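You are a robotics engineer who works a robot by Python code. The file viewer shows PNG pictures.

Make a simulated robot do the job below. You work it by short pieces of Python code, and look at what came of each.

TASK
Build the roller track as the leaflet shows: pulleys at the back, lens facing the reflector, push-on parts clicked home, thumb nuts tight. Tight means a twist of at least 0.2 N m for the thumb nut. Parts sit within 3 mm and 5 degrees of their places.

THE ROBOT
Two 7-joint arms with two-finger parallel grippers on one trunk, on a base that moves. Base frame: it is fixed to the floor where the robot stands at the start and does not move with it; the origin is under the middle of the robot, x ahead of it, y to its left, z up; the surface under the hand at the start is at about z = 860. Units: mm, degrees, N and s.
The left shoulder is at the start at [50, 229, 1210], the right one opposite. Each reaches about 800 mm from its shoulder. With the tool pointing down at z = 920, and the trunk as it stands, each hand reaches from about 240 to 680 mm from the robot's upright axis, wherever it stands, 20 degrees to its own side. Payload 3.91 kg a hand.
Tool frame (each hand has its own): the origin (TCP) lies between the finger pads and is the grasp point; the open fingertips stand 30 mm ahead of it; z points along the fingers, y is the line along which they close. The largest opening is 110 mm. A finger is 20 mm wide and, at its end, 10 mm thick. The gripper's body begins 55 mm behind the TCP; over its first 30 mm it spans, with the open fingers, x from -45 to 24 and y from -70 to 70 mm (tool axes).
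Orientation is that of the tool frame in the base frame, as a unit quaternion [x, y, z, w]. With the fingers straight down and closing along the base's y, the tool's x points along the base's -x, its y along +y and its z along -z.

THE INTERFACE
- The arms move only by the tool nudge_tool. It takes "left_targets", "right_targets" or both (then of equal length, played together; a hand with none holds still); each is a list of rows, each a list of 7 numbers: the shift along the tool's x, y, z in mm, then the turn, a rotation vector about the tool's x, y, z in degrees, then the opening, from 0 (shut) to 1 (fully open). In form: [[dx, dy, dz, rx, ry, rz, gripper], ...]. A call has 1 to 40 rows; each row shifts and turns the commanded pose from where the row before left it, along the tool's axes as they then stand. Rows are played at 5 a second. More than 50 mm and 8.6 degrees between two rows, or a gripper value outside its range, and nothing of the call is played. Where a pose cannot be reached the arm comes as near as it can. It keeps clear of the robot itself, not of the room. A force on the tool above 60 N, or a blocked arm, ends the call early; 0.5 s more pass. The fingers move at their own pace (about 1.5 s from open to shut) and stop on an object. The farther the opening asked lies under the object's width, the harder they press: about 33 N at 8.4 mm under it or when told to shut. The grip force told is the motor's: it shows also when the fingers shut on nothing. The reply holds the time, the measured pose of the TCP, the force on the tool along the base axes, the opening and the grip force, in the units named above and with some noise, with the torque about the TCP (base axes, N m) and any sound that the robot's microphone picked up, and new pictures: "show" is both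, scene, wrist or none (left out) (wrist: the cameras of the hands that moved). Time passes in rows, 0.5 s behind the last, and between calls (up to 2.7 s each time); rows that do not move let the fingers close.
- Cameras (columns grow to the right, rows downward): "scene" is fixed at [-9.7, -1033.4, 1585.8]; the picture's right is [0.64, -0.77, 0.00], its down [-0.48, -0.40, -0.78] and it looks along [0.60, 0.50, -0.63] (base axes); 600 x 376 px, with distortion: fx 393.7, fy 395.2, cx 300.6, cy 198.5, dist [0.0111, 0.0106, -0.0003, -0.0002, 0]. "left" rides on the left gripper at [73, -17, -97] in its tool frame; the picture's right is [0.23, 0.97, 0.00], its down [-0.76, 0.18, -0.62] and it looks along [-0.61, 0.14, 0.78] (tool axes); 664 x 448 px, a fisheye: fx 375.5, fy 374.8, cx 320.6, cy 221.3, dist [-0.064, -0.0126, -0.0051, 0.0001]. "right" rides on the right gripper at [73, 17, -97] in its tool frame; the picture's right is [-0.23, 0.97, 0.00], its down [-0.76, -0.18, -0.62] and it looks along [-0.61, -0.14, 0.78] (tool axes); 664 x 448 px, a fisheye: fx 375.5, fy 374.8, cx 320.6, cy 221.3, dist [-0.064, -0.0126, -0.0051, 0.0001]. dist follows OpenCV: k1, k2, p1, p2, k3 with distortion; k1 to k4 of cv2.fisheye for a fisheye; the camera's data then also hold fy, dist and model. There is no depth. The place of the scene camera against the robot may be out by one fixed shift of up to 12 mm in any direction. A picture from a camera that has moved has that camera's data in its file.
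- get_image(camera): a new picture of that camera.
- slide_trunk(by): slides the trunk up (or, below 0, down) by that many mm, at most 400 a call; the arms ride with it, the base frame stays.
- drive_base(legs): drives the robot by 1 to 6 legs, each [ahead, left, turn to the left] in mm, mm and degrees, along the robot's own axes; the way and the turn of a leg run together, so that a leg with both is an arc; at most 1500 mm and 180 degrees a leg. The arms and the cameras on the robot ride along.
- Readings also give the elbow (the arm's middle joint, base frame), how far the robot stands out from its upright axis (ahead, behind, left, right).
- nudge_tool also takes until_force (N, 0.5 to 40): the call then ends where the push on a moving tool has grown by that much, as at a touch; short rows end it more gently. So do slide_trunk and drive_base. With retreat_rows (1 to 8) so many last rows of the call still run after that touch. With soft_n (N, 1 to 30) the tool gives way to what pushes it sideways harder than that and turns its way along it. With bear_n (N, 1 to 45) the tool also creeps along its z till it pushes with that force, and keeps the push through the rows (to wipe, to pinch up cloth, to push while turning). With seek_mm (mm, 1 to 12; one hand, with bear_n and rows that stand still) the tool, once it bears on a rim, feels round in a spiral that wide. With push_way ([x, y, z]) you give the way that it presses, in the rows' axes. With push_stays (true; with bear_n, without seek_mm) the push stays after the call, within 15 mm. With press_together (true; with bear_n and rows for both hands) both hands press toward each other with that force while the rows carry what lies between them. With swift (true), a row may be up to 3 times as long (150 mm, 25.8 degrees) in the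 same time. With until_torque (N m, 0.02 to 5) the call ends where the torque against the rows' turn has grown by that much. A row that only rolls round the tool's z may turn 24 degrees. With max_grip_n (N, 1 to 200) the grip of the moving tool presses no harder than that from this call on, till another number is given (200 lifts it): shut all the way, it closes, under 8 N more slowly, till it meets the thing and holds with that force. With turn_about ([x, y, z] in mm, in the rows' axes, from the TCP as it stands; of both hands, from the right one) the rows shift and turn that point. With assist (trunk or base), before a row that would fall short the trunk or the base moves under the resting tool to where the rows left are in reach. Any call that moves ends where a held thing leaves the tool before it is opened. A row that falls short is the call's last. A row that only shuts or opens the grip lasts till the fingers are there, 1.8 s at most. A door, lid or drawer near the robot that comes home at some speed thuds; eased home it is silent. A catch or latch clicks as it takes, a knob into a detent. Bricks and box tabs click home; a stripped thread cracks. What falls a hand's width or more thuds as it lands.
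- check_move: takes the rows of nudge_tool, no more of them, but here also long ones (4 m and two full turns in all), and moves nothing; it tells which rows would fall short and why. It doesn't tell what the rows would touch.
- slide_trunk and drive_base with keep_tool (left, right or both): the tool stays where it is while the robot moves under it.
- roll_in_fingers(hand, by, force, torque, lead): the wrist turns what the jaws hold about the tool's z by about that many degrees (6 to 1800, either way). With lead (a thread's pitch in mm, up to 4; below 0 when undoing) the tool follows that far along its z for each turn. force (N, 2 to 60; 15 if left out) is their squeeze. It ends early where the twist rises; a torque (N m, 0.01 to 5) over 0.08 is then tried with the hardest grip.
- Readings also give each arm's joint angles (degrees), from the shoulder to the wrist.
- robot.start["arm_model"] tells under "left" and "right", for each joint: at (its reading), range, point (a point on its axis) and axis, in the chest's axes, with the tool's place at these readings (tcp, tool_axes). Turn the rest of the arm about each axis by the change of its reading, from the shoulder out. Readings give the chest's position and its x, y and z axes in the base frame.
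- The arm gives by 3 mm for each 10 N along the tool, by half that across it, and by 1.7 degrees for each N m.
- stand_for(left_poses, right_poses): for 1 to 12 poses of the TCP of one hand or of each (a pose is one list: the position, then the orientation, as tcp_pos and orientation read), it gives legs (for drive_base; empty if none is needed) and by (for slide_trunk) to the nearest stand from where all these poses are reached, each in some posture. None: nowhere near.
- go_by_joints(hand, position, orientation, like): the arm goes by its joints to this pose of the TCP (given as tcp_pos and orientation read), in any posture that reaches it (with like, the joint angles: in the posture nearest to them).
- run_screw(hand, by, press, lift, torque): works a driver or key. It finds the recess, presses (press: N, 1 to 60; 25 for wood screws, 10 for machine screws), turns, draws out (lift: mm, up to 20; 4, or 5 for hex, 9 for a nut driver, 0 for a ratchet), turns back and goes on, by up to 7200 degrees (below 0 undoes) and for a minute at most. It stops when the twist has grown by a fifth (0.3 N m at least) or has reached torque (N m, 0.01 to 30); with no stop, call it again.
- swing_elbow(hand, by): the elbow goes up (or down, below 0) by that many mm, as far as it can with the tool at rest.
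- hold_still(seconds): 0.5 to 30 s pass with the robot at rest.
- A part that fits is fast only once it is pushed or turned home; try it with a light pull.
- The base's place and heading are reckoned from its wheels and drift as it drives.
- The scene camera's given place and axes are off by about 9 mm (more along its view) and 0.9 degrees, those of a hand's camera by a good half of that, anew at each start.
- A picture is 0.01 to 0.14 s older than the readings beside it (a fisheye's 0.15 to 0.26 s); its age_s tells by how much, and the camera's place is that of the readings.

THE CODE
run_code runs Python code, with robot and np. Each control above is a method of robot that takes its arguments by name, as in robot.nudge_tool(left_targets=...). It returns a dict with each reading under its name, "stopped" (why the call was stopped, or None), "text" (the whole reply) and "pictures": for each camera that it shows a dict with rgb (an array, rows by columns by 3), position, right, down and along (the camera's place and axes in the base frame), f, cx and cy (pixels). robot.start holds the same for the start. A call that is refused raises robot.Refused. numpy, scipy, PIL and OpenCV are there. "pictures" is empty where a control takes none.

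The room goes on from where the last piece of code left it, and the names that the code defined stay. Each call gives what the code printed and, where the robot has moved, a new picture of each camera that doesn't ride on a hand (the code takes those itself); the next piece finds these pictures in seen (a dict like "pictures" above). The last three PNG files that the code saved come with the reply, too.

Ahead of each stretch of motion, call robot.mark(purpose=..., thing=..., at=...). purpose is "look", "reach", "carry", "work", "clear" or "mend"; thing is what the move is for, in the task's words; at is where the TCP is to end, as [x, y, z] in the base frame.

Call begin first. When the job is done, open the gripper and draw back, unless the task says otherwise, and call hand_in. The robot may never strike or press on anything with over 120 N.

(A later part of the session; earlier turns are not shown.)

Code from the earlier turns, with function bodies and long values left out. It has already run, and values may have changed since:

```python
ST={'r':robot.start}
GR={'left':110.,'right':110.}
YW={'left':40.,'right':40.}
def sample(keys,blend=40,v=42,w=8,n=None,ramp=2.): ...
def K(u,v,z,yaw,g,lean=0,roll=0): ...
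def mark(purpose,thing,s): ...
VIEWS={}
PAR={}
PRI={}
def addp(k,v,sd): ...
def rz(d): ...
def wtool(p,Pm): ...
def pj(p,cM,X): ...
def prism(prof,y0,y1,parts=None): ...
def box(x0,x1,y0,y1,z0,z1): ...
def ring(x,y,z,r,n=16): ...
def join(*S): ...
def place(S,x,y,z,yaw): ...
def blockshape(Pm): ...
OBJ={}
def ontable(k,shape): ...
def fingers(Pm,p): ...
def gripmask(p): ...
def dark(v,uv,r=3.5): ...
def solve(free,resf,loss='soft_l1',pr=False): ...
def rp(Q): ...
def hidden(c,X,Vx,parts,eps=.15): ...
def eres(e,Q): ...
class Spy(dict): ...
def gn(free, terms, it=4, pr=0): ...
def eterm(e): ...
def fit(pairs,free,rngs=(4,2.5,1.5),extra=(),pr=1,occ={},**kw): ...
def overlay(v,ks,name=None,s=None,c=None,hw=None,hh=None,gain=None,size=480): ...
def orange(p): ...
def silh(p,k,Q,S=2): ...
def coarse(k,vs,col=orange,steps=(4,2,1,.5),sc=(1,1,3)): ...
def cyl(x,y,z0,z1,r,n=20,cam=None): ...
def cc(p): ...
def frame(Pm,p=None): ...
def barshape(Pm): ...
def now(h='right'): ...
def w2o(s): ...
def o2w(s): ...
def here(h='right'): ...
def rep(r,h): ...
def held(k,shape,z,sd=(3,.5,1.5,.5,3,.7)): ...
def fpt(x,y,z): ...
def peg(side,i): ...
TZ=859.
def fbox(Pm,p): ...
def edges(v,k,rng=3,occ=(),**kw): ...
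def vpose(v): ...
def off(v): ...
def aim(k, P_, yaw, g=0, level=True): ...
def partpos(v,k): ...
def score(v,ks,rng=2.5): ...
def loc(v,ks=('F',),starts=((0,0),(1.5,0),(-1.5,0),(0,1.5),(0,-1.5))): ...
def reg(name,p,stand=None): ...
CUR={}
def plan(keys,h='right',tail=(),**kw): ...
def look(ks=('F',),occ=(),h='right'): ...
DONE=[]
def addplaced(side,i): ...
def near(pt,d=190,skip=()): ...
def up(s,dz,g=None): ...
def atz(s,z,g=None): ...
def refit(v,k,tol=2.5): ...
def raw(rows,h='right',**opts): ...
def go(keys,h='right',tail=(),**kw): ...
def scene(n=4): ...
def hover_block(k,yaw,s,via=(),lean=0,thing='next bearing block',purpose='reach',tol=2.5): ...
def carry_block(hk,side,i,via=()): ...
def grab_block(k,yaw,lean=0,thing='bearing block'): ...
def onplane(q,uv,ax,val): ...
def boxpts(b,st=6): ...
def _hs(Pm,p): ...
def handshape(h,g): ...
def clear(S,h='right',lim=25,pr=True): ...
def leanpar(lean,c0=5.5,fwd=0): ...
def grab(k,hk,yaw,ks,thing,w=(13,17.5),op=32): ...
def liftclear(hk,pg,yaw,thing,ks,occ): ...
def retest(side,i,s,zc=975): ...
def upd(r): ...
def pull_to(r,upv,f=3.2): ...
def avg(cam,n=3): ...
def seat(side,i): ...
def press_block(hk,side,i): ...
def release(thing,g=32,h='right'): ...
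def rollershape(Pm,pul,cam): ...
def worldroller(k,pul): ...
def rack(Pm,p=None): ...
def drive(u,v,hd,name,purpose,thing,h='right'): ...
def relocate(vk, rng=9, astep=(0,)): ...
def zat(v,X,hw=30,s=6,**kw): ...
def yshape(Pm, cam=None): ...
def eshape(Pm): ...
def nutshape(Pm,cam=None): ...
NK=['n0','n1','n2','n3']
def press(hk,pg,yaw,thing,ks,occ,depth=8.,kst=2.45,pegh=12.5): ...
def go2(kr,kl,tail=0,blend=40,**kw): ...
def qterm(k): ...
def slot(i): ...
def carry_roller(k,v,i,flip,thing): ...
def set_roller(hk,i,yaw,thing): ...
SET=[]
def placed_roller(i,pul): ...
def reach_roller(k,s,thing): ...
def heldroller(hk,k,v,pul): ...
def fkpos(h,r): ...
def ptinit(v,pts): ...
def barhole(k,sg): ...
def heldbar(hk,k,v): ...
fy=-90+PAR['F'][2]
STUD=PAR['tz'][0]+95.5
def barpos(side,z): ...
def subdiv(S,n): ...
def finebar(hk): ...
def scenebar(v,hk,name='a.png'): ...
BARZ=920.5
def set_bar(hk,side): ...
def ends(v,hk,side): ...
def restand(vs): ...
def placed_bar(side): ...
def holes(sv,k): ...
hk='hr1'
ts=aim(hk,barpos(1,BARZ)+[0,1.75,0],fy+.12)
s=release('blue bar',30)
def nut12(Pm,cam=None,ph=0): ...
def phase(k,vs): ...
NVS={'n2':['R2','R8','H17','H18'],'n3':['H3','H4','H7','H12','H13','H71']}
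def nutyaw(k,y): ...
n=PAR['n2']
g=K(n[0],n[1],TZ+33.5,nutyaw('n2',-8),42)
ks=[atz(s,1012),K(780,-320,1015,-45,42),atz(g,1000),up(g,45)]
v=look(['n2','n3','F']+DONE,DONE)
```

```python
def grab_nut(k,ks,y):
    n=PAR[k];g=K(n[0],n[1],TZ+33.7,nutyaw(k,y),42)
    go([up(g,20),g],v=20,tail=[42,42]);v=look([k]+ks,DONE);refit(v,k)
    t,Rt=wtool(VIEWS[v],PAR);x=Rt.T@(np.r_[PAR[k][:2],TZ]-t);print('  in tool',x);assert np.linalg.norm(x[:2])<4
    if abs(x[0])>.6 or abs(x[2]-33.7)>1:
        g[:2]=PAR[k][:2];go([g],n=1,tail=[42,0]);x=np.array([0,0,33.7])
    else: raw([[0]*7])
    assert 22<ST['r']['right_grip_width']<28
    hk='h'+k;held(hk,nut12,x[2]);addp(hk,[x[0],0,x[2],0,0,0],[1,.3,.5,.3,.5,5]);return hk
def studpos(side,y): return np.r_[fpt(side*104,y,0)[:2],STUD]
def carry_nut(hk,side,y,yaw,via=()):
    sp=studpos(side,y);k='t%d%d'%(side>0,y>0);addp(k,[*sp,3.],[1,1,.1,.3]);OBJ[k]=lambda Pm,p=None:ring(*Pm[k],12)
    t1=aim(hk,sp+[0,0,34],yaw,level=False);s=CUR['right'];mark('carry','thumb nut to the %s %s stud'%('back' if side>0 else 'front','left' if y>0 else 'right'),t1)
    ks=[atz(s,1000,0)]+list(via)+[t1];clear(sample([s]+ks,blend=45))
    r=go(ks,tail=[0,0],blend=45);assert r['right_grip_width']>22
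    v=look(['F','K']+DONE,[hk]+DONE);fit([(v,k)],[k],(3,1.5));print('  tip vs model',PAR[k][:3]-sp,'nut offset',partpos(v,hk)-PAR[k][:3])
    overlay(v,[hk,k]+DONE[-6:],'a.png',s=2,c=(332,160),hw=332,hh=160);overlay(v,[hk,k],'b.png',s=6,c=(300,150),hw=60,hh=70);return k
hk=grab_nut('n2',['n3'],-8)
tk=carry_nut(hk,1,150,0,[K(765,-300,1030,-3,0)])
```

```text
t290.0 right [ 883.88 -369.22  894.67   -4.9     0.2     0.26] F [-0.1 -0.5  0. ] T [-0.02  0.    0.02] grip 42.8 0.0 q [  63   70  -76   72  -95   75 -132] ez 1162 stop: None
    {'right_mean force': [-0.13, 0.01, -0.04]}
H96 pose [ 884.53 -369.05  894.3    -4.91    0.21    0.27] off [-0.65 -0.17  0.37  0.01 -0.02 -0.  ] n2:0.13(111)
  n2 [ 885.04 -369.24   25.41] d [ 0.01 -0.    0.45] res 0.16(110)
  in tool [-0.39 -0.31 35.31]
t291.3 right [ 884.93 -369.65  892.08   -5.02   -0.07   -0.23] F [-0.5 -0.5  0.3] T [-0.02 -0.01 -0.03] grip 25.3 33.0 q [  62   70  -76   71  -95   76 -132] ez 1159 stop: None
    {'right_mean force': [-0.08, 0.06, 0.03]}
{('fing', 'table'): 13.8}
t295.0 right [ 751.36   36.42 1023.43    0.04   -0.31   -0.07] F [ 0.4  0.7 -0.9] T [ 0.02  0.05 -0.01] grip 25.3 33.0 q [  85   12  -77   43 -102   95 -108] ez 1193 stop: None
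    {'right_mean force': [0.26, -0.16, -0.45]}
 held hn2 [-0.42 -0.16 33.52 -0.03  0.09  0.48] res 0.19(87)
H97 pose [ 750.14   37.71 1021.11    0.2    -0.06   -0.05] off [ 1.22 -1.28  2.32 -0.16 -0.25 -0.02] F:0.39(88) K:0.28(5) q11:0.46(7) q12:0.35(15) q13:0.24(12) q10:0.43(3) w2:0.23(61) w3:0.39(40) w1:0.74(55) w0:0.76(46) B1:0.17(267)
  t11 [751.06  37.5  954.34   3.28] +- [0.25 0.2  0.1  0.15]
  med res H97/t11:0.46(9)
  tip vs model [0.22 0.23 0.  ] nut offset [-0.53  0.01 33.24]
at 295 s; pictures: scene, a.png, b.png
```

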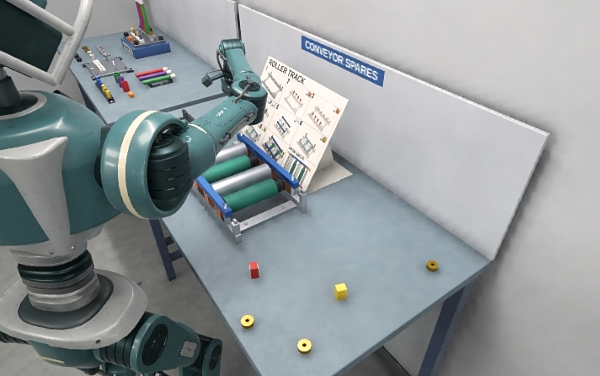

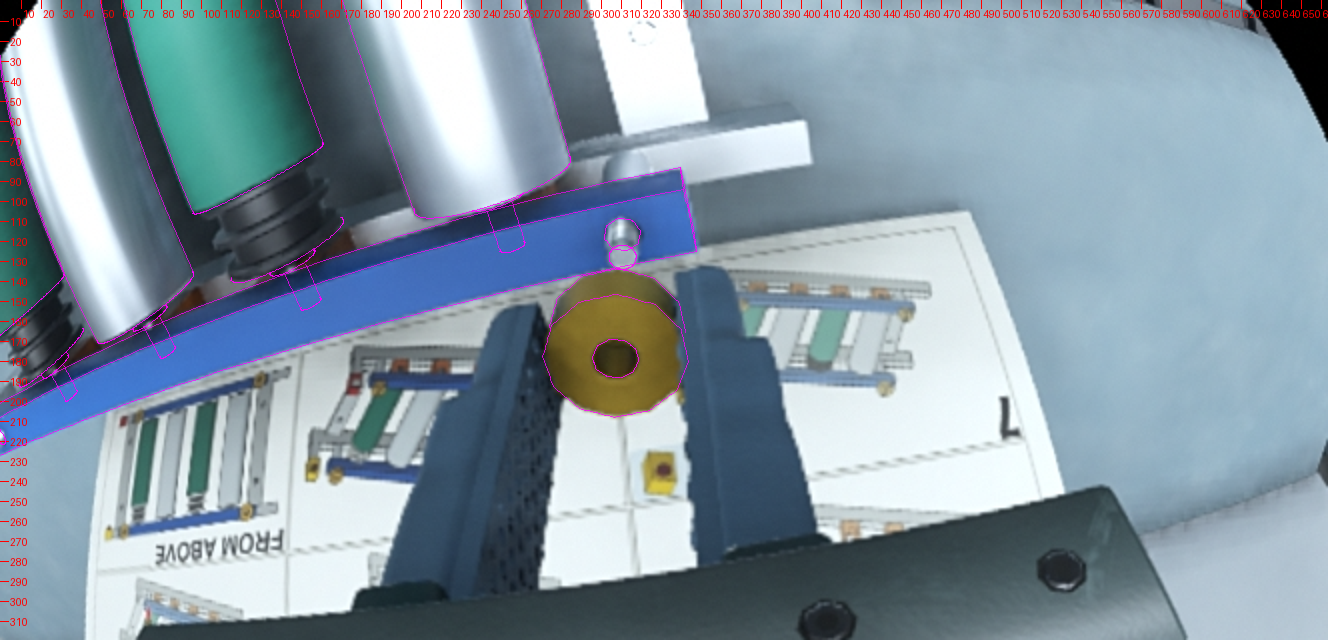

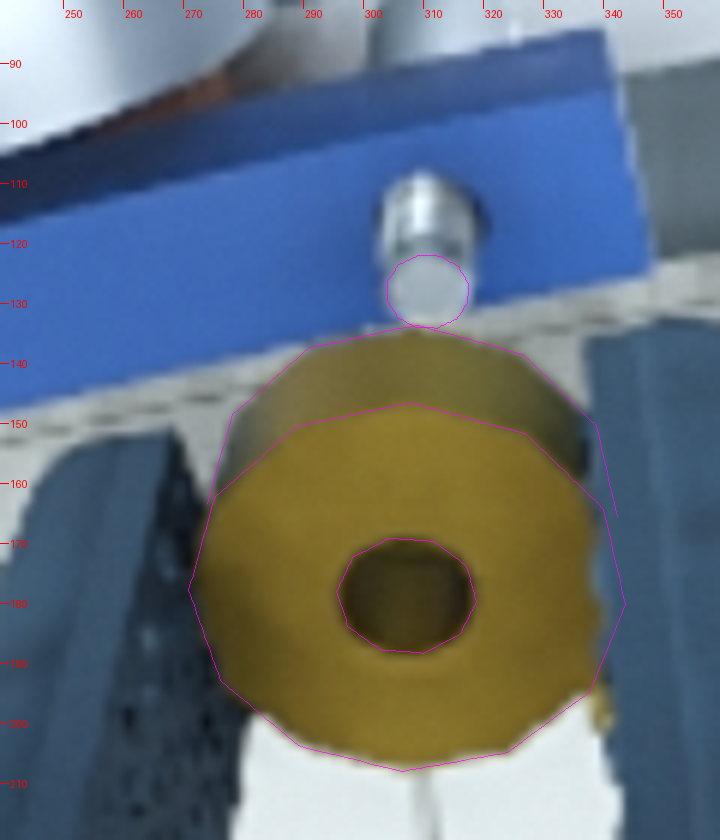

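```python
PV=['H60','H64','H68','H70','H73','H89','H97'];MK=SET+['B0','B1']
fit([(vv,k) for vv in PV for k in ['F']+[k for k in VIEWS[vv]['occ'] if k in DONE]],MK+['v'+vv for vv in PV],(2,1.5),pr=0)
for k in MK: print(k,PAR[k]-PRI[k][0])
v='H97';fit([(v,tk)],[tk],(3,1.5));CUR['right']=vpose(v)
def set_nut(hk,tk,yaw):
    sp=PAR[tk][:3];ts=aim(hk,sp,yaw,level=False);mark('carry','thumb nut onto its stud',ts)
    go([up(ts,3.5)],v=12,tail=[0,0]);v=look(['F']+DONE,[hk]+DONE);print('  offset',partpos(v,hk)-sp)
    s=CUR['right'];r=go([atz(ts,min(s[2]-.5,ts[2]+1.5)),up(ts,-8)],v=1.6,blend=.5,ramp=1,opts=dict(until_force=4))
    v=look(['F']+DONE,[hk]+DONE);d=partpos(v,hk)-sp;print('  offset',d);return d
d=set_nut(hk,tk,0)
```

```text
w2 [-0.94  0.39  0.73  0.03]
w3 [0.41 0.29 0.71 0.04]
w1 [-0.15 -0.28  0.62  0.06]
w0 [ 1.08 -0.35  1.02 -0.07]
B0 [-0.11  0.    0.64  0.01]
B1 [ 0.51 -0.04  0.04 -0.18]
  t11 [751.94  37.27 954.35   3.11] +- [0.23 0.21 0.1  0.15]
  med res H97/t11:0.55(12)
t296.5 right [752.22  36.63 989.48   0.09   0.15  -0.3 ] F [-0.   0.8 -0.9] T [-0.01 -0.01  0.04] grip 25.3 33.0 q [  82   11  -78   42 -103   92 -108] ez 1178 stop: None
    {'right_mean force': [0.2, 0.09, -0.43]}
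 held hn2 [-0.27 -0.11 33.35 -0.04  0.22  0.23] res 0.22(88)
H98 pose [752.46  36.77 989.78   0.12   0.09  -0.23] off [-0.24 -0.14 -0.3  -0.03  0.06 -0.07] F:0.32(68) q11:0.41(18) q12:0.16(20) q13:0.12(6) q10:0.65(3) w2:0.16(48) w3:0.49(9) w1:0.21(67) w0:0.31(50) B1:0.16(201)
  offset [ 0.85 -0.76  2.08]
t298.4 right [750.62  36.58 980.54  -0.25  -0.13  -0.04] F [-1.5 -2.5 -0.5] T [-0.03  0.01 -0.01] grip 25.3 33.5 q [  81   11  -78   42 -103   91 -108] ez 1173 stop: None
 held hn2 [-0.17 -0.13 33.24 -0.03  0.27  0.33] res 0.23(90)
H99 pose [751.63  37.49 981.05  -0.26  -0.02   0.14] off [-1.01 -0.91 -0.51  0.01 -0.11 -0.18] F:0.40(76) q11:0.52(16) q12:0.17(21) q13:0.16(5) q10:0.19(4) w2:0.18(44) w3:0.44(6) w1:0.32(67) w0:0.24(56) B1:0.18(178)
  offset [-0.16  0.17 -6.54]
at 298 s; pictures: scene
```

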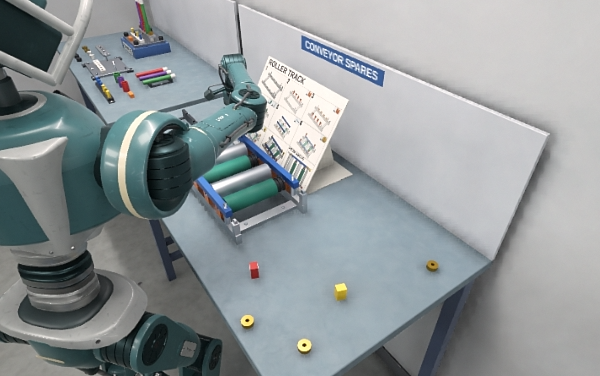

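```python
mark('work','screw the thumb nut on',CUR['right'])
r=raw([[0]*7]*2+[[0,0,0,0,0,20,0]]*12+[[0]*7]*2,bear_n=4,until_torque=.15);YW['right']=-240
v=look(['F']+DONE,[hk]+DONE);print(partpos(v,hk)-PAR[tk][:3]);overlay(v,[hk,'F']+DONE[-6:],'a.png',s=2,c=(332,160),hw=332,hh=160);
```

```text
t301.8 right [751.17  36.79 978.79 119.92   0.07   0.  ] F [-2.7 -3.3  3.7] T [-0.04  0.04  0.03] grip 25.3 33.3 q [  78   10  -69   42 -112   94  131] ez 1157 stop: None
    {'right_mean force': [-3.34, -2.57, 2.5]}
 held hn2 [-0.18 -0.03 33.1   0.06 -0.16  0.66] res 0.21(92)
H100 pose [ 751.59   37.36  979.37 -239.78    0.12    0.11] off [-0.42 -0.57 -0.58 -0.3  -0.04 -0.11] F:0.28(68) w1:0.14(42) w0:0.20(100) B0:0.07(40) B1:0.48(49)
[-0.5   0.28 -8.08]
at 302 s; pictures: scene, a.png
```

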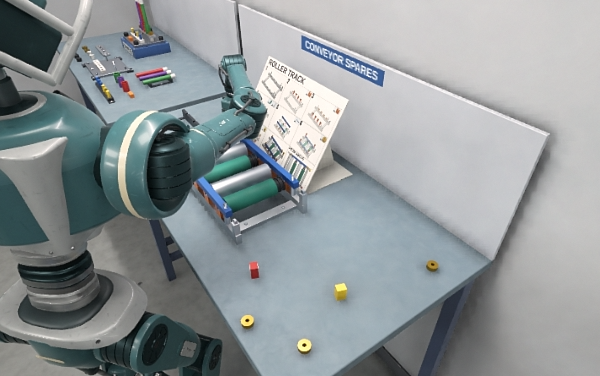

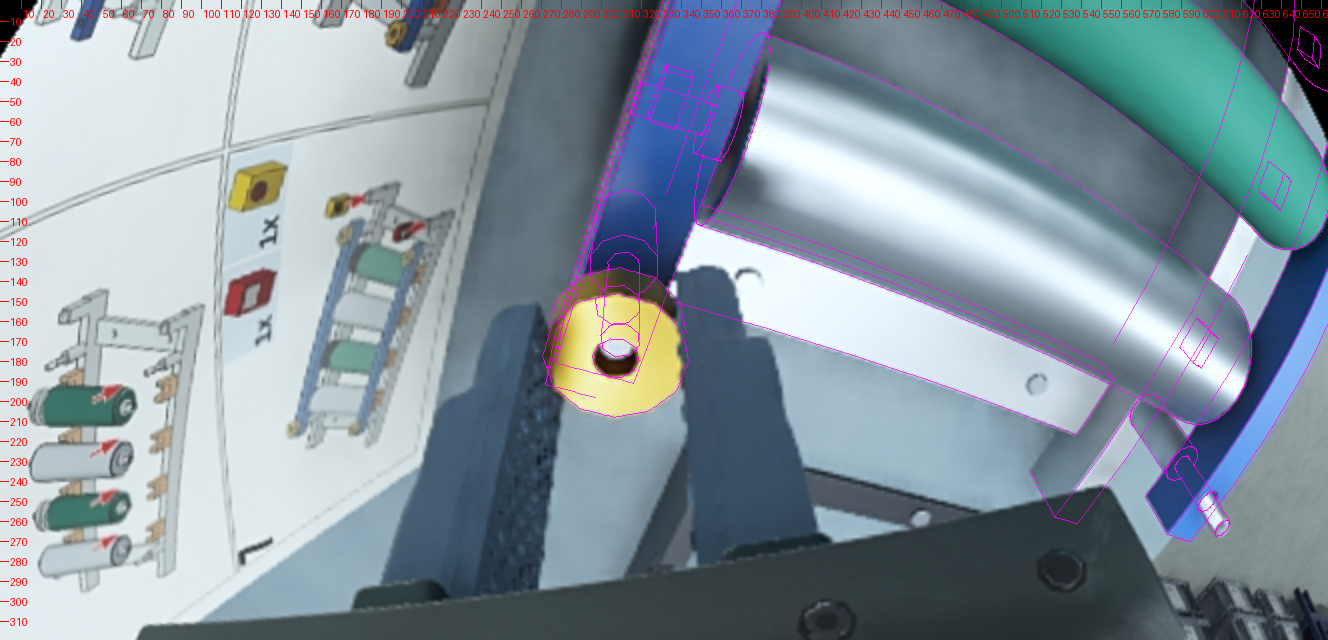

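```python
def roll(by=1800,torque=.35,lead=1.25):
    r=upd(robot.roll_in_fingers(hand='right',by=by,force=15,torque=torque,lead=lead));GR['right']=r['right_grip_width'];CUR['right']=None
    YW['right']=YQ-r['right_joint angles'][6];rep(r,'right');return r
YQ=-240+ST['r']['right_joint angles'][6]
mark('work','run the thumb nut down and tighten it',up(CUR['right'],-6))
r=roll()
def nutcheck(tk):
    k='N'+tk[1:]
    if k not in PAR: addp(k,[*PAR[tk][:2],941,0],[.3,.3,5,30]);OBJ[k]=lambda Pm,p=None:place(nut12(Pm),*Pm[k])
    v=look(['F']+DONE,DONE+[k]);best=None
    for z in (940,942.5):
        for ph in (0,10,20):
            PAR[k]=np.r_[PAR[tk][:2],z,ph];fit([(v,k)],[k],(4,2,1.5),pr=0);sc=score(v,[k])
            if best is None or sc>best[0]: best=(sc,PAR[k].copy())
    PAR[k]=best[1];print(k,PAR[k],'bar top %.1f'%(PAR['B'+tk[1]][2]+PAR['rdim'][2]));overlay(v,[k,tk,'B'+tk[1]],'a.png',s=4,c=(310,160),hw=110,hh=90);return k
nk=nutcheck(tk)
```

```text
t359.0 right [ 752.31   37.38  974.24 -261.03   -0.24   -0.14] F [-0.1  0.2 -0.1] T [-0.02  0.    0.02] grip 40.1 0.1 q [ 83  11 -84  42 -98  88 153] ez 1179 stop: None
    {'right_mean force': [0.11, 0.03, -0.03], 'fingers rolled': 1340.0, 'strokes': 10}
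H101 pose [ 751.66   37.24  974.56 -260.93   -0.37    0.17] off [ 0.65  0.14 -0.33 -0.1   0.13 -0.31] F:0.19(91) w0:0.25(134) B0:0.14(52) B1:0.34(43)
N11 [751.48  37.33 942.1   14.9 ] bar top 940.1
at 359 s; pictures: scene, a.png
```

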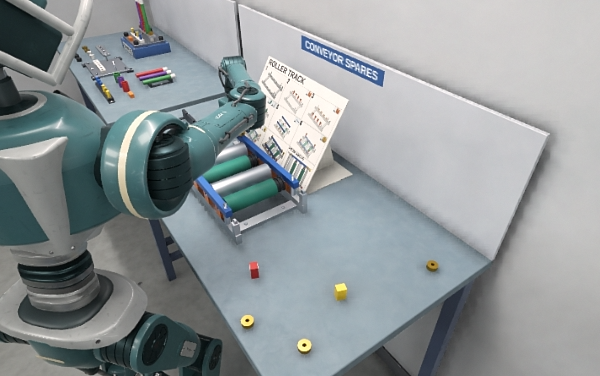

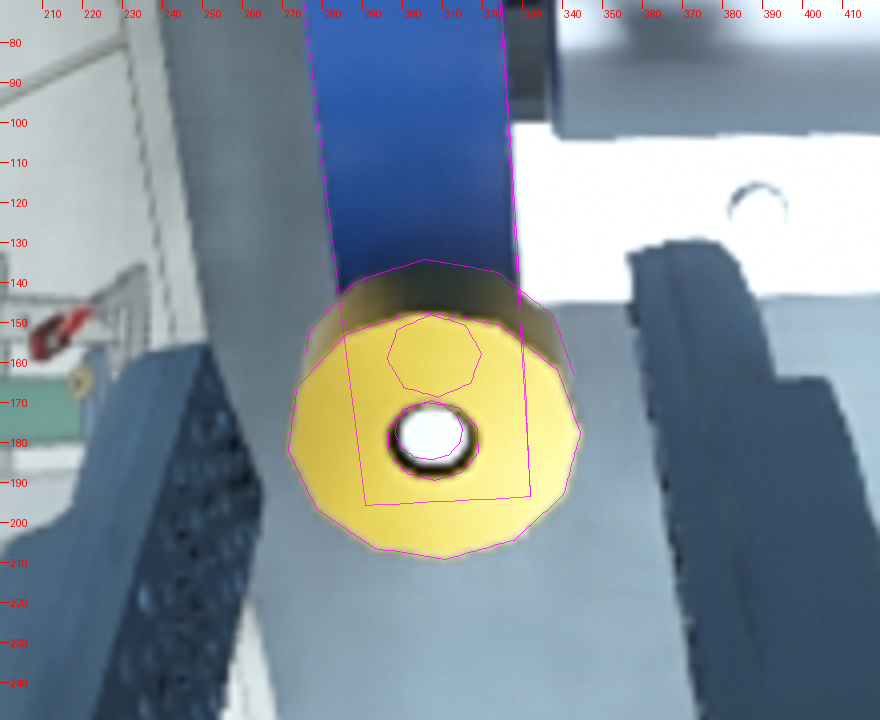

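```python
print(r['text']);print(r.keys())
```

```text
time: 359.0
left_tcp_pos: [207.7, 214.4, 1132.3]
left_orientation: [-0.45, 0.893, -0.001, 0.0]
left_wrist_force: [-0.7, -0.1, -0.4]
left_mean force: [0.21, 0.03, 0.23]
left_torque: [0.02, 0.02, -0.03]
left_grip_width: 59.0
left_grip_force: 0.0
left_joint angles: [117.1, 89.7, -95.8, 115.5, -80.4, 109.1, -126.6]
left_elbow: [-70.9, 195.3, 1218.4]
right_tcp_pos: [728.7, -150.6, 973.7]
right_orientation: [-0.673, 0.74, -0.002, -0.002]
right_wrist_force: [0.0, 0.2, -0.1]
right_mean force: [0.11, 0.03, -0.03]
right_torque: [-0.02, 0.01, 0.02]
right_grip_width: 40.1
right_grip_force: 0.1
right_joint angles: [83.1, 11.4, -84.2, 41.9, -97.9, 88.1, 153.2]
right_elbow: [552.3, -394.8, 1179.9]
trunk travel left (down, up): [-434.0, 69.0]
robot x, y, heading: [110.1, -316.0, 27.4]
stands out: [684.0, 295.0, 598.0, 335.0]
chest position: [112.3, -316.0, 1213.7]
chest axes: [[0.8877, 0.4604, 0.0], [-0.4604, 0.8877, 0.0], [0.0, 0.0, 1.0]]
fingers rolled: 1340.0
strokes: 10
dict_keys(['stopped', 'text', 'time', 'left_tcp_pos', 'left_orientation', 'left_wrist_force', 'left_mean force', 'left_torque', 'left_grip_width', 'left_grip_force', 'left_joint angles', 'left_elbow', 'right_tcp_pos', 'right_orientation', 'right_wrist_force', 'right_mean force', 'right_torque', 'right_grip_width', 'right_grip_force', 'right_joint angles', 'right_elbow', 'trunk travel left (down, up)', 'robot x, y, heading', 'stands out', 'chest position', 'chest axes', 'fingers rolled', 'strokes', 'pictures'])
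at 359 s; pictures: none, as the robot has not moved
```

```python
r=roll(by=900);nk=nutcheck(tk)
```

```text
t387.9 right [ 751.57   35.91  974.15 -141.15    0.34   -0.05] F [ 0.2  0.1 -0.2] T [-0.01  0.01 -0.01] grip 40.4 0.1 q [ 84  12 -88  42 -95  87  34] ez 1181 stop: the twist at the wrist rose to the torque asked for
    {'right_mean force': [-0.56, 0.47, -0.22], 'fingers rolled': 297.0, 'strokes': 5}
H102 pose [ 751.46   36.85  973.16 -141.37    0.58   -0.31] off [ 0.11 -0.94  1.    0.23 -0.23  0.26] F:0.27(91) q11:0.53(42) q12:0.71(20) q10:0.15(23) w1:0.41(7) w0:0.18(13) B1:0.34(105)
N11 [751.55  37.01 941.47   9.46] bar top 940.1
at 388 s; pictures: scene, a.png
```

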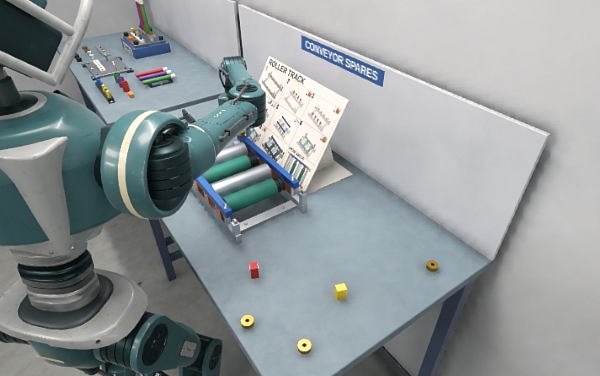

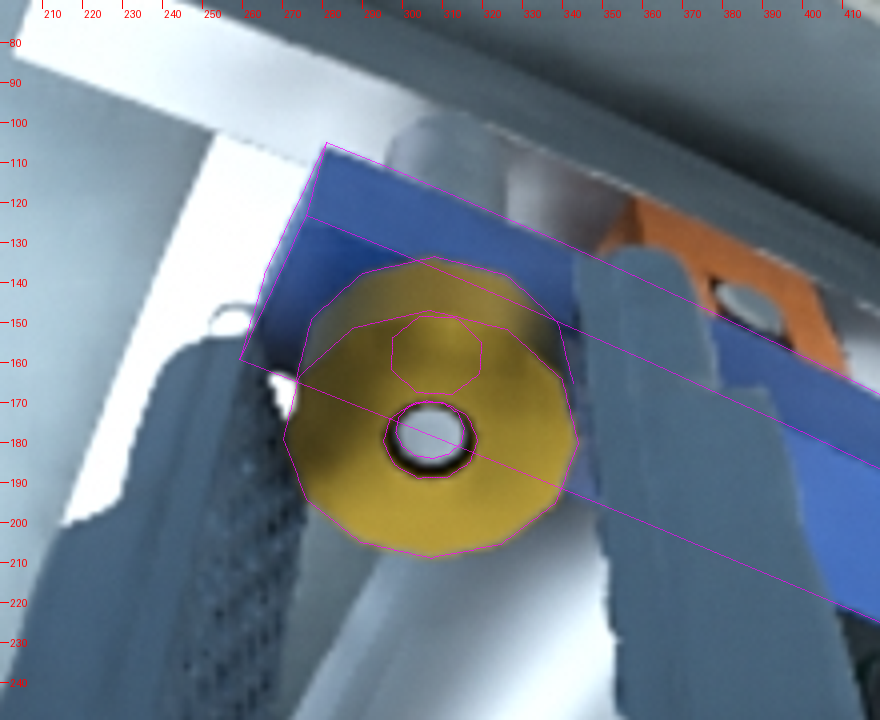

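```python
DONE.append(nk);PAR[nk][2]=940.8
s=CUR['right'];n=PAR['n3'];g=K(n[0],n[1],TZ+33.7,nutyaw('n3',-30),42);mark('reach','second thumb nut',g)
ks=[atz(s,1018,42),K(755,-300,1018,-85,42),atz(g,1000),up(g,45)];clear(sample([s]+ks+[g],blend=25))
go(ks,tail=[42,42],blend=[20,60,40]);v=look(['n3','y','n1','e']);refit(v,'n3')
hk=grab_nut('n3',['y','n1'],-30)
tk=carry_nut(hk,1,-150,40,[K(790,-420,1030,15,0)])
```

```text
{('fing', 'stud1150'): 11.0, ('fing', 'table'): 3.7}
t392.7 right [ 879.88 -666.64  941.02  -30.43    0.7    -0.07] F [-1.1  0.2  0. ] T [-0.   -0.03  0.01] grip 40.4 0.0 q [  75   94  -96   55  -77   73 -149] ez 1214 stop: None
    {'right_mean force': [0.05, -0.19, -0.63]}
H103 pose [ 879.73 -664.66  940.9   -30.43    0.66   -0.01] off [ 0.15 -1.98  0.12  0.    0.04 -0.06] n3:0.12(83)
  n3 [ 877.69 -664.77   -0.45] d [ 0.01 -0.02 -0.09] res 0.12(83)
t394.2 right [ 876.47 -665.52  892.69  -30.49    0.1     0.14] F [-0.6 -0.2 -0.3] T [ 0.01 -0.01  0.02] grip 40.4 0.0 q [  70   91 -102   52  -68   65 -152] ez 1202 stop: None
    {'right_mean force': [0.58, 0.28, -0.23]}
H104 pose [ 875.71 -664.42  891.84  -30.49    0.1     0.14] off [ 0.76 -1.1   0.85  0.    0.    0.  ] n3:0.20(111)
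  n3 [ 877.69 -664.78   -0.28] d [ 0.   -0.01  0.17] res 0.18(110)
  in tool [-1.83  0.61 32.84]
t395.4 right [ 877.8  -666.13  894.37  -29.92   -0.47    0.15] F [-0.1 -0.4  0.1] T [-0.01 -0.02  0.  ] grip 25.3 33.3 q [  70   90 -102   50  -67   66 -153] ez 1202 stop: None
    {'right_mean force': [0.52, -0.13, 0.22]}
{('fing', 'table'): 13.6}
t398.9 right [ 748.04 -264.38 1024.88   40.25   -0.2     0.24] F [-0.4  0.1 -0.5] T [-0.01 -0.02  0.  ] grip 25.3 32.7 q [  86   72  -85  107  -90   91 -143] ez 1208 stop: None
    {'right_mean force': [-0.26, 0.18, -0.45]}
 held hn3 [ 0.47  0.03 34.13 -0.02 -0.16 -0.59] res 0.22(86)
H105 pose [ 747.88 -264.51 1024.06   40.21   -0.08    0.01] off [ 0.16  0.12  0.82  0.04 -0.11  0.23] F:0.46(166) K:0.78(13) q11:0.54(17) q12:0.25(14) q00:0.74(1) q13:0.32(5) q10:0.76(10) q01:1.56(1) w2:0.19(74) w3:0.21(65) w1:0.10(92) w0:0.91(20) B1:0.19(195)
  t10 [ 749.4  -262.74  954.34    3.01] +- [0.3  0.19 0.1  0.18]
  med res H105/t10:0.10(7)
  tip vs model [ 0.18 -0.01  0.  ] nut offset [-1.93 -2.07 35.59]
at 399 s; pictures: scene, a.png, b.png
```

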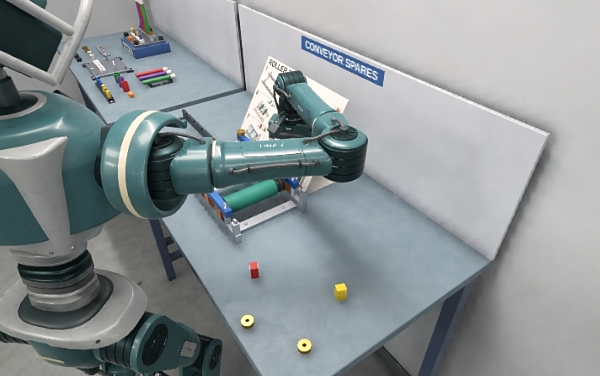

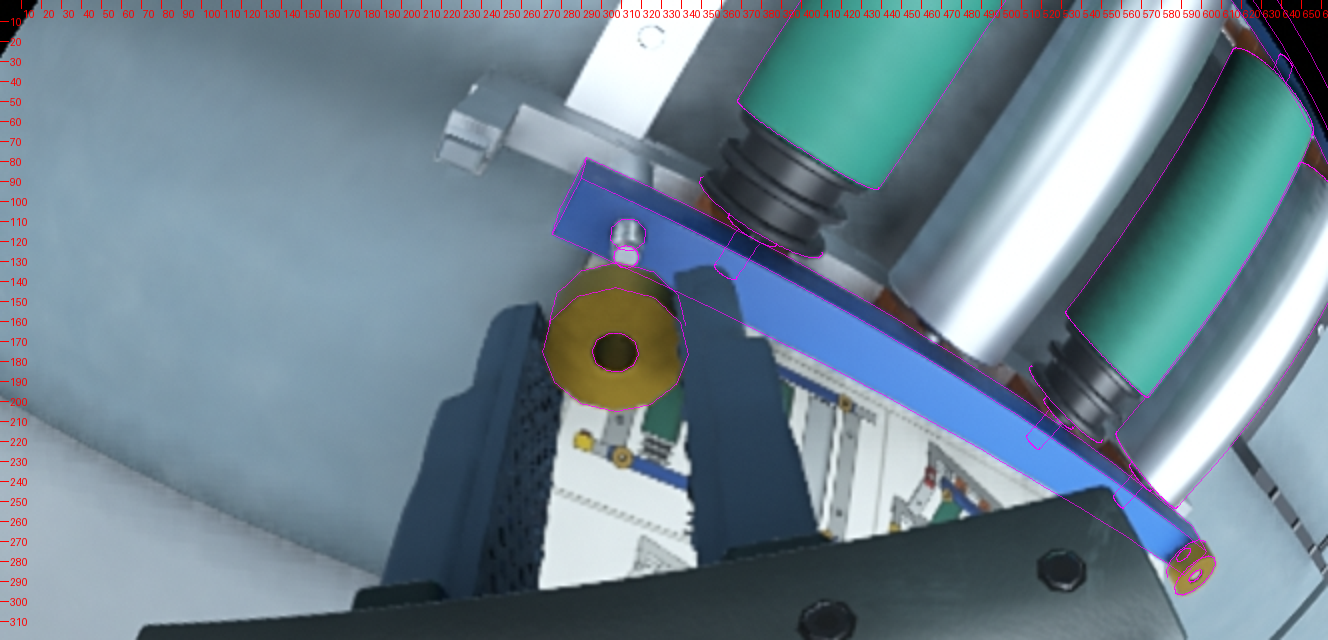

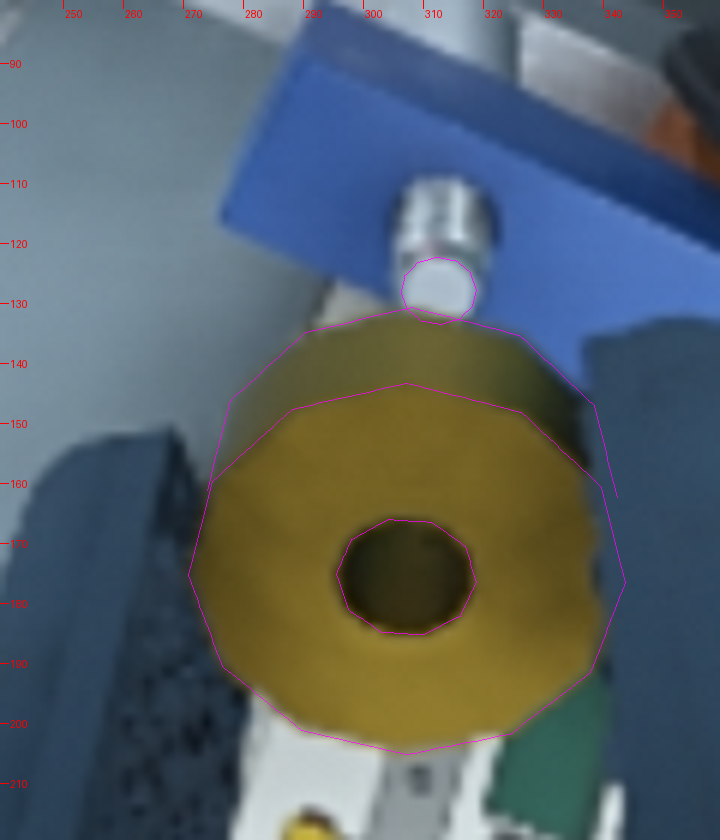

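```python
def screw(hk,tk,yaw,deg=280):
    global YQ
    d=set_nut(hk,tk,yaw);assert d[2]<-4.5,'nut not over the stud'
    YQ=yaw+ST['r']['right_joint angles'][6];mark('work','screw the thumb nut on',CUR['right'])
    r=raw([[0]*7]*2+[[0,0,0,0,0,20,0]]*(deg//20)+[[0]*7]*2,bear_n=4,until_torque=.15,turn_about=[float(PAR[hk][0]),0.,0.]);YW['right']=YQ-r['right_joint angles'][6]
    v=look(['F']+DONE,[hk]+DONE);d2=partpos(v,hk)-PAR[tk][:3];print('  after start',d2);assert not r['stopped'] and not r.get('heard') and d2[2]<-7
    mark('work','run the thumb nut down and tighten it',up(CUR['right'],-6));tot=deg
    for by in (1800,900):
        r=roll(by);tot+=r['fingers rolled']
        if r['stopped'] or r.get('heard'): break
    print('total turn',tot);upd(robot.hold_still(seconds=.5));return nutcheck(tk)
nk=screw(hk,tk,40)
```

```text
t400.4 right [ 750.5  -262.11  991.75   40.22   -0.17    0.12] F [ 0.1  0.3 -0.6] T [-0.03 -0.02 -0.03] grip 25.3 32.7 q [  83   71  -87  106  -93   87 -143] ez 1198 stop: None
    {'right_mean force': [0.3, -0.09, -0.96]}
 held hn3 [ 0.65  0.04 33.91 -0.01 -0.06  0.4 ] res 0.21(84)
H106 pose [ 750.58 -261.35  992.22   40.13    0.01    0.07] off [-0.09 -0.76 -0.47  0.09 -0.18  0.05] F:0.45(171) q11:0.48(16) q12:0.40(10) q13:0.39(5) w2:0.15(76) w3:0.26(73) w1:0.11(82) w0:0.53(2) B1:0.22(151)
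  offset [0.64 1.04 3.96]
t402.5 right [ 749.98 -262.29  981.38   40.15   -0.14    0.13] F [-0.3  0.1 -1.3] T [0.01 0.01 0.03] grip 25.4 33.8 q [  81   71  -87  106  -94   86 -143] ez 1194 stop: None
 held hn3 [ 0.63  0.02 33.95  0.05  0.07  0.35] res 0.22(86)
H107 pose [ 749.75 -262.69  982.21   40.12    0.02    0.07] off [ 0.23  0.4  -0.82  0.03 -0.16  0.07] F:0.45(173) q11:0.50(15) q12:0.40(13) q13:0.25(6) w2:0.24(77) w3:0.24(78) w1:0.12(66) B1:0.23(127)
  offset [-0.17 -0.3  -6.08]
t406.3 right [ 749.7  -262.54  980.44  119.67    0.23   -0.13] F [-2.2  1.6  2. ] T [ 0.04 -0.07  0.03] grip 25.3 32.9 q [ 70  71 -74 106 -97  89 137] ez 1179 stop: None
    {'right_mean force': [-1.36, 2.21, 4.22]}
 held hn3 [ 0.81  0.04 33.59  0.07  0.12  0.4 ] res 0.19(93)
H108 pose [ 749.16 -262.55  979.78 -240.12    0.41   -0.04] off [ 0.54  0.01  0.66 -0.21 -0.17 -0.1 ] F:0.31(358) w2:0.37(14) w3:0.31(44) B0:0.77(13) B1:0.25(61)
  after start [ 0.03 -0.32 -8.16]
t461.0 right [ 749.24 -262.52  975.48 -163.12    0.21   -0.04] F [ 0.2  0.4 -1. ] T [-0.   -0.03 -0.04] grip 40.5 0.0 q [  46   65  -45  106 -105   99   58] ez 1129 stop: the twist at the wrist rose to the torque asked for
    {'right_mean force': [0.27, 0.22, -0.22], 'fingers rolled': 1182.0, 'strokes': 9}
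total turn 1462.0
H109 pose [ 750.01 -262.43  975.5  -163.05    0.48   -0.01] off [-0.83  0.18  0.07 -0.01 -0.29 -0.07] F:0.36(204) q11:0.15(39) q12:0.26(49) q13:0.30(48) w2:0.27(47) w3:0.32(36) w1:0.18(78) w0:0.55(8) B1:0.24(157)
N10 [ 749.37 -262.59  941.11   -8.03] bar top 940.1
at 462 s; pictures: scene, a.png
```

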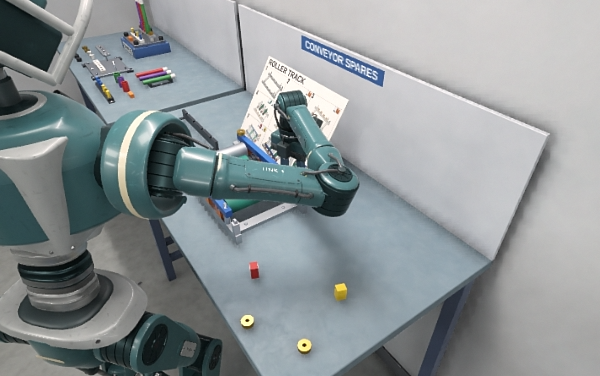

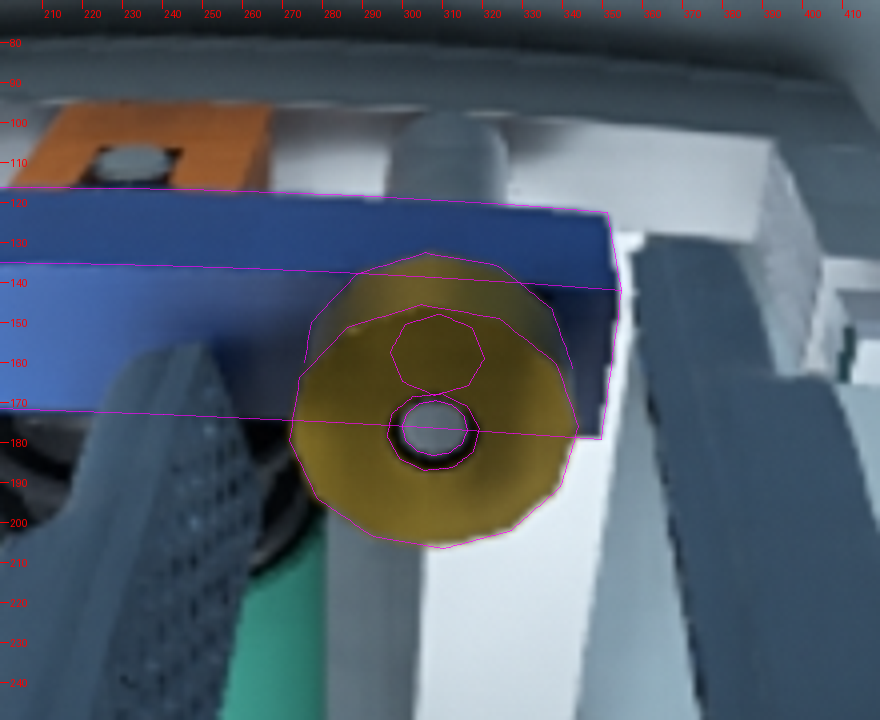

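```python
DONE.append(nk);PAR['N11'][2]=941.2
s=CUR['right'];g=K(826,-460,1025,-20,42);mark('clear','thumb nut',g)
ks=[atz(s,1020,42),g];clear(sample([s]+ks,blend=20));go(ks,blend=20)
drive(160,-101,0,'st4','reach','the front thumb nuts, sensor and reflector')
upd(robot.hold_still(seconds=.5))
v=look(());overlay(v,['n0','n1','y','e'],'a.png',s=2,c=(332,160),hw=332,hh=160)
phase('n1',['R2','R3','H39','H43','H44','H47','H49','H71']);phase('n0',['R0','H43','H44','H49','H70','H71'])
```

```text
{('fing', 'stud1-150'): 12.5, ('fing', 'post1'): 19.7}
t466.1 right [ 825.46 -461.21 1023.96  -19.74    0.3     0.09] F [-0.  -0.3  0.3] T [0.05 0.01 0.03] grip 40.5 0.1 q [  40   97  -44   95  -86   85 -118] ez 1241 stop: None
t468.6 left [ 500.76  317.64 1133.26   24.77    0.11    0.09] F [ 0.3 -0.7  0.8] T [ 0.02 -0.05  0.01] grip 59.0 0.1 q [ 117   90  -96  116  -80  109 -127] ez 1223 stop: None
t468.6 right [ 498.71 -666.64 1023.46  -62.98    0.3     0.06] F [ 0.2 -0.   0.5] T [ 0.02  0.04 -0.01] grip 40.5 0.0 q [  40   97  -44   95  -86   85 -118] ez 1235 stop: None
[126.2, -141.6, -15.7] [407.0, 295.0, 597.0, 606.0]
n1 [ 505.59 -656.88   14.63]
n0 [ 440.38 -542.77   16.68]
at 469 s; pictures: scene, a.png
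```

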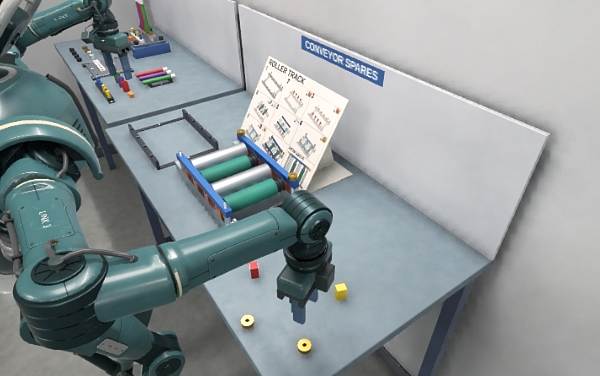

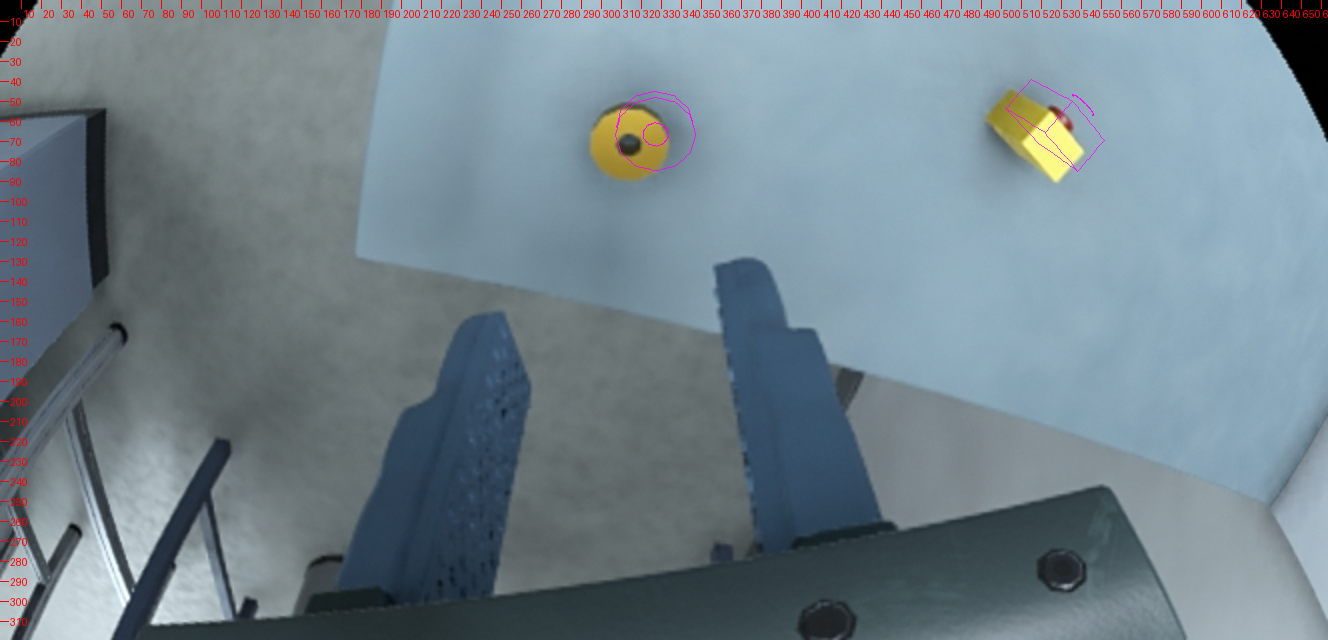

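```python
ptinit(v,[([*PAR['n1'][:2],TZ+14],dark(v,(314.5,72),7)),([1016.1,-730.7,TZ],np.array([635,252.]))])
vl=look((),DONE,'left')
fit([(v,'n1'),(v,'y')],['st4'],(3,2),pr=0)
fit([(v,'n1'),(v,'y')]+[(vl,k) for k in ['K','F']+DONE],['st4','v'+v,'v'+vl],(5,3,2,1.5),pr=2);CUR['right']=vpose(v)
overlay(vl,['K','F']+DONE[-8:],'c.png',s=2,c=(332,180),hw=332,hh=180)
phase('n1',[v]);refit(v,'n1')
n=PAR['n1'];g=K(n[0],n[1],TZ+33.7,nutyaw('n1',-58),42);mark('reach','third thumb nut',g)
hk=grab_nut('n1',['y'],-58)
tk=carry_nut(hk,-1,150,45,[K(540,-350,1035,-15,0)])
```

```text
st4 [6.11 7.26 0.61] +- [1.87 0.71 0.19]
  st4 [6.3  7.53 0.57] +- [0.63 0.67 0.06]
  vH110 [ 0.03 -0.48  0.97 -0.09 -0.03 -0.07] +- [0.75 0.64 0.33 0.12 0.14 0.08]
  vH111 [-0.04  0.7  -0.2   0.07  0.09  0.03] +- [0.75 0.64 0.39 0.07 0.09 0.07]
  med res H110/n1:0.15(61) H110/y:0.26(67) H111/K:0.27(187) H111/F:0.29(95) H111/q10:0.44(4) H111/w0:0.15(26) H111/B1:0.11(9)
n1 [ 505.61 -656.85   20.14]
  n1 [ 505.59 -656.84   14.26] d [-0.01  0.01 -5.88] res 0.10(62)
t471.3 right [ 504.64 -655.61  892.    -45.8     0.09    0.06] F [-0.4 -0.4 -0.6] T [0.02 0.01 0.  ] grip 40.5 0.1 q [  31   89  -54   90  -91   67 -133] ez 1199 stop: None
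    {'right_mean force': [-0.11, 0.18, 0.04]}
H112 pose [ 504.56 -655.83  891.77  -45.83    0.17    0.28] off [ 0.08  0.22  0.23  0.04 -0.07 -0.22] n1:0.25(111) y:0.14(37)
  n1 [ 505.63 -656.84   10.14] d [ 0.03 -0.01 -4.12] res 0.16(111)
  in tool [-1.37 -0.1  32.78]
t472.7 right [ 505.05 -655.12  893.27  -45.76   -0.53   -0.15] F [-0.1 -0.   0. ] T [ 0.   -0.01  0.01] grip 25.4 32.7 q [  31   89  -54   90  -91   68 -134] ez 1197 stop: None
    {'right_mean force': [0.25, 0.01, -0.05]}
{('fing', 'table'): 14.1}
t477.4 right [ 546.05   37.39 1021.82   45.2    -0.28    0.1 ] F [ 0.8 -0.1 -1.2] T [-0.01 -0.01  0.  ] grip 25.4 32.9 q [  84  -10  -84   78  -97   96 -138] ez 1182 stop: None
    {'right_mean force': [0.0, 0.12, -0.69]}
 held hn1 [-0.38 -0.09 34.24 -0.08 -0.09  2.57] res 0.19(84)
H113 pose [ 544.57   37.78 1021.63   45.3    -0.28    0.07] off [ 1.48 -0.39  0.19 -0.11  0.01  0.02] F:0.29(75) K:0.31(164) q12:0.30(5) q00:0.39(29) q13:0.30(3) q01:0.17(15) w2:0.14(78) w3:0.09(30) w1:0.19(110) w0:0.30(75) B0:0.14(154) B1:0.12(118)
  t01 [543.03  38.71 954.34   3.06] +- [0.18 0.16 0.1  0.11]
  med res H113/t01:0.25(12)
  tip vs model [0.19 0.32 0.  ] nut offset [ 1.71 -0.82 33.05]
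at 477 s; pictures: scene, c.png, a.png, b.png
```

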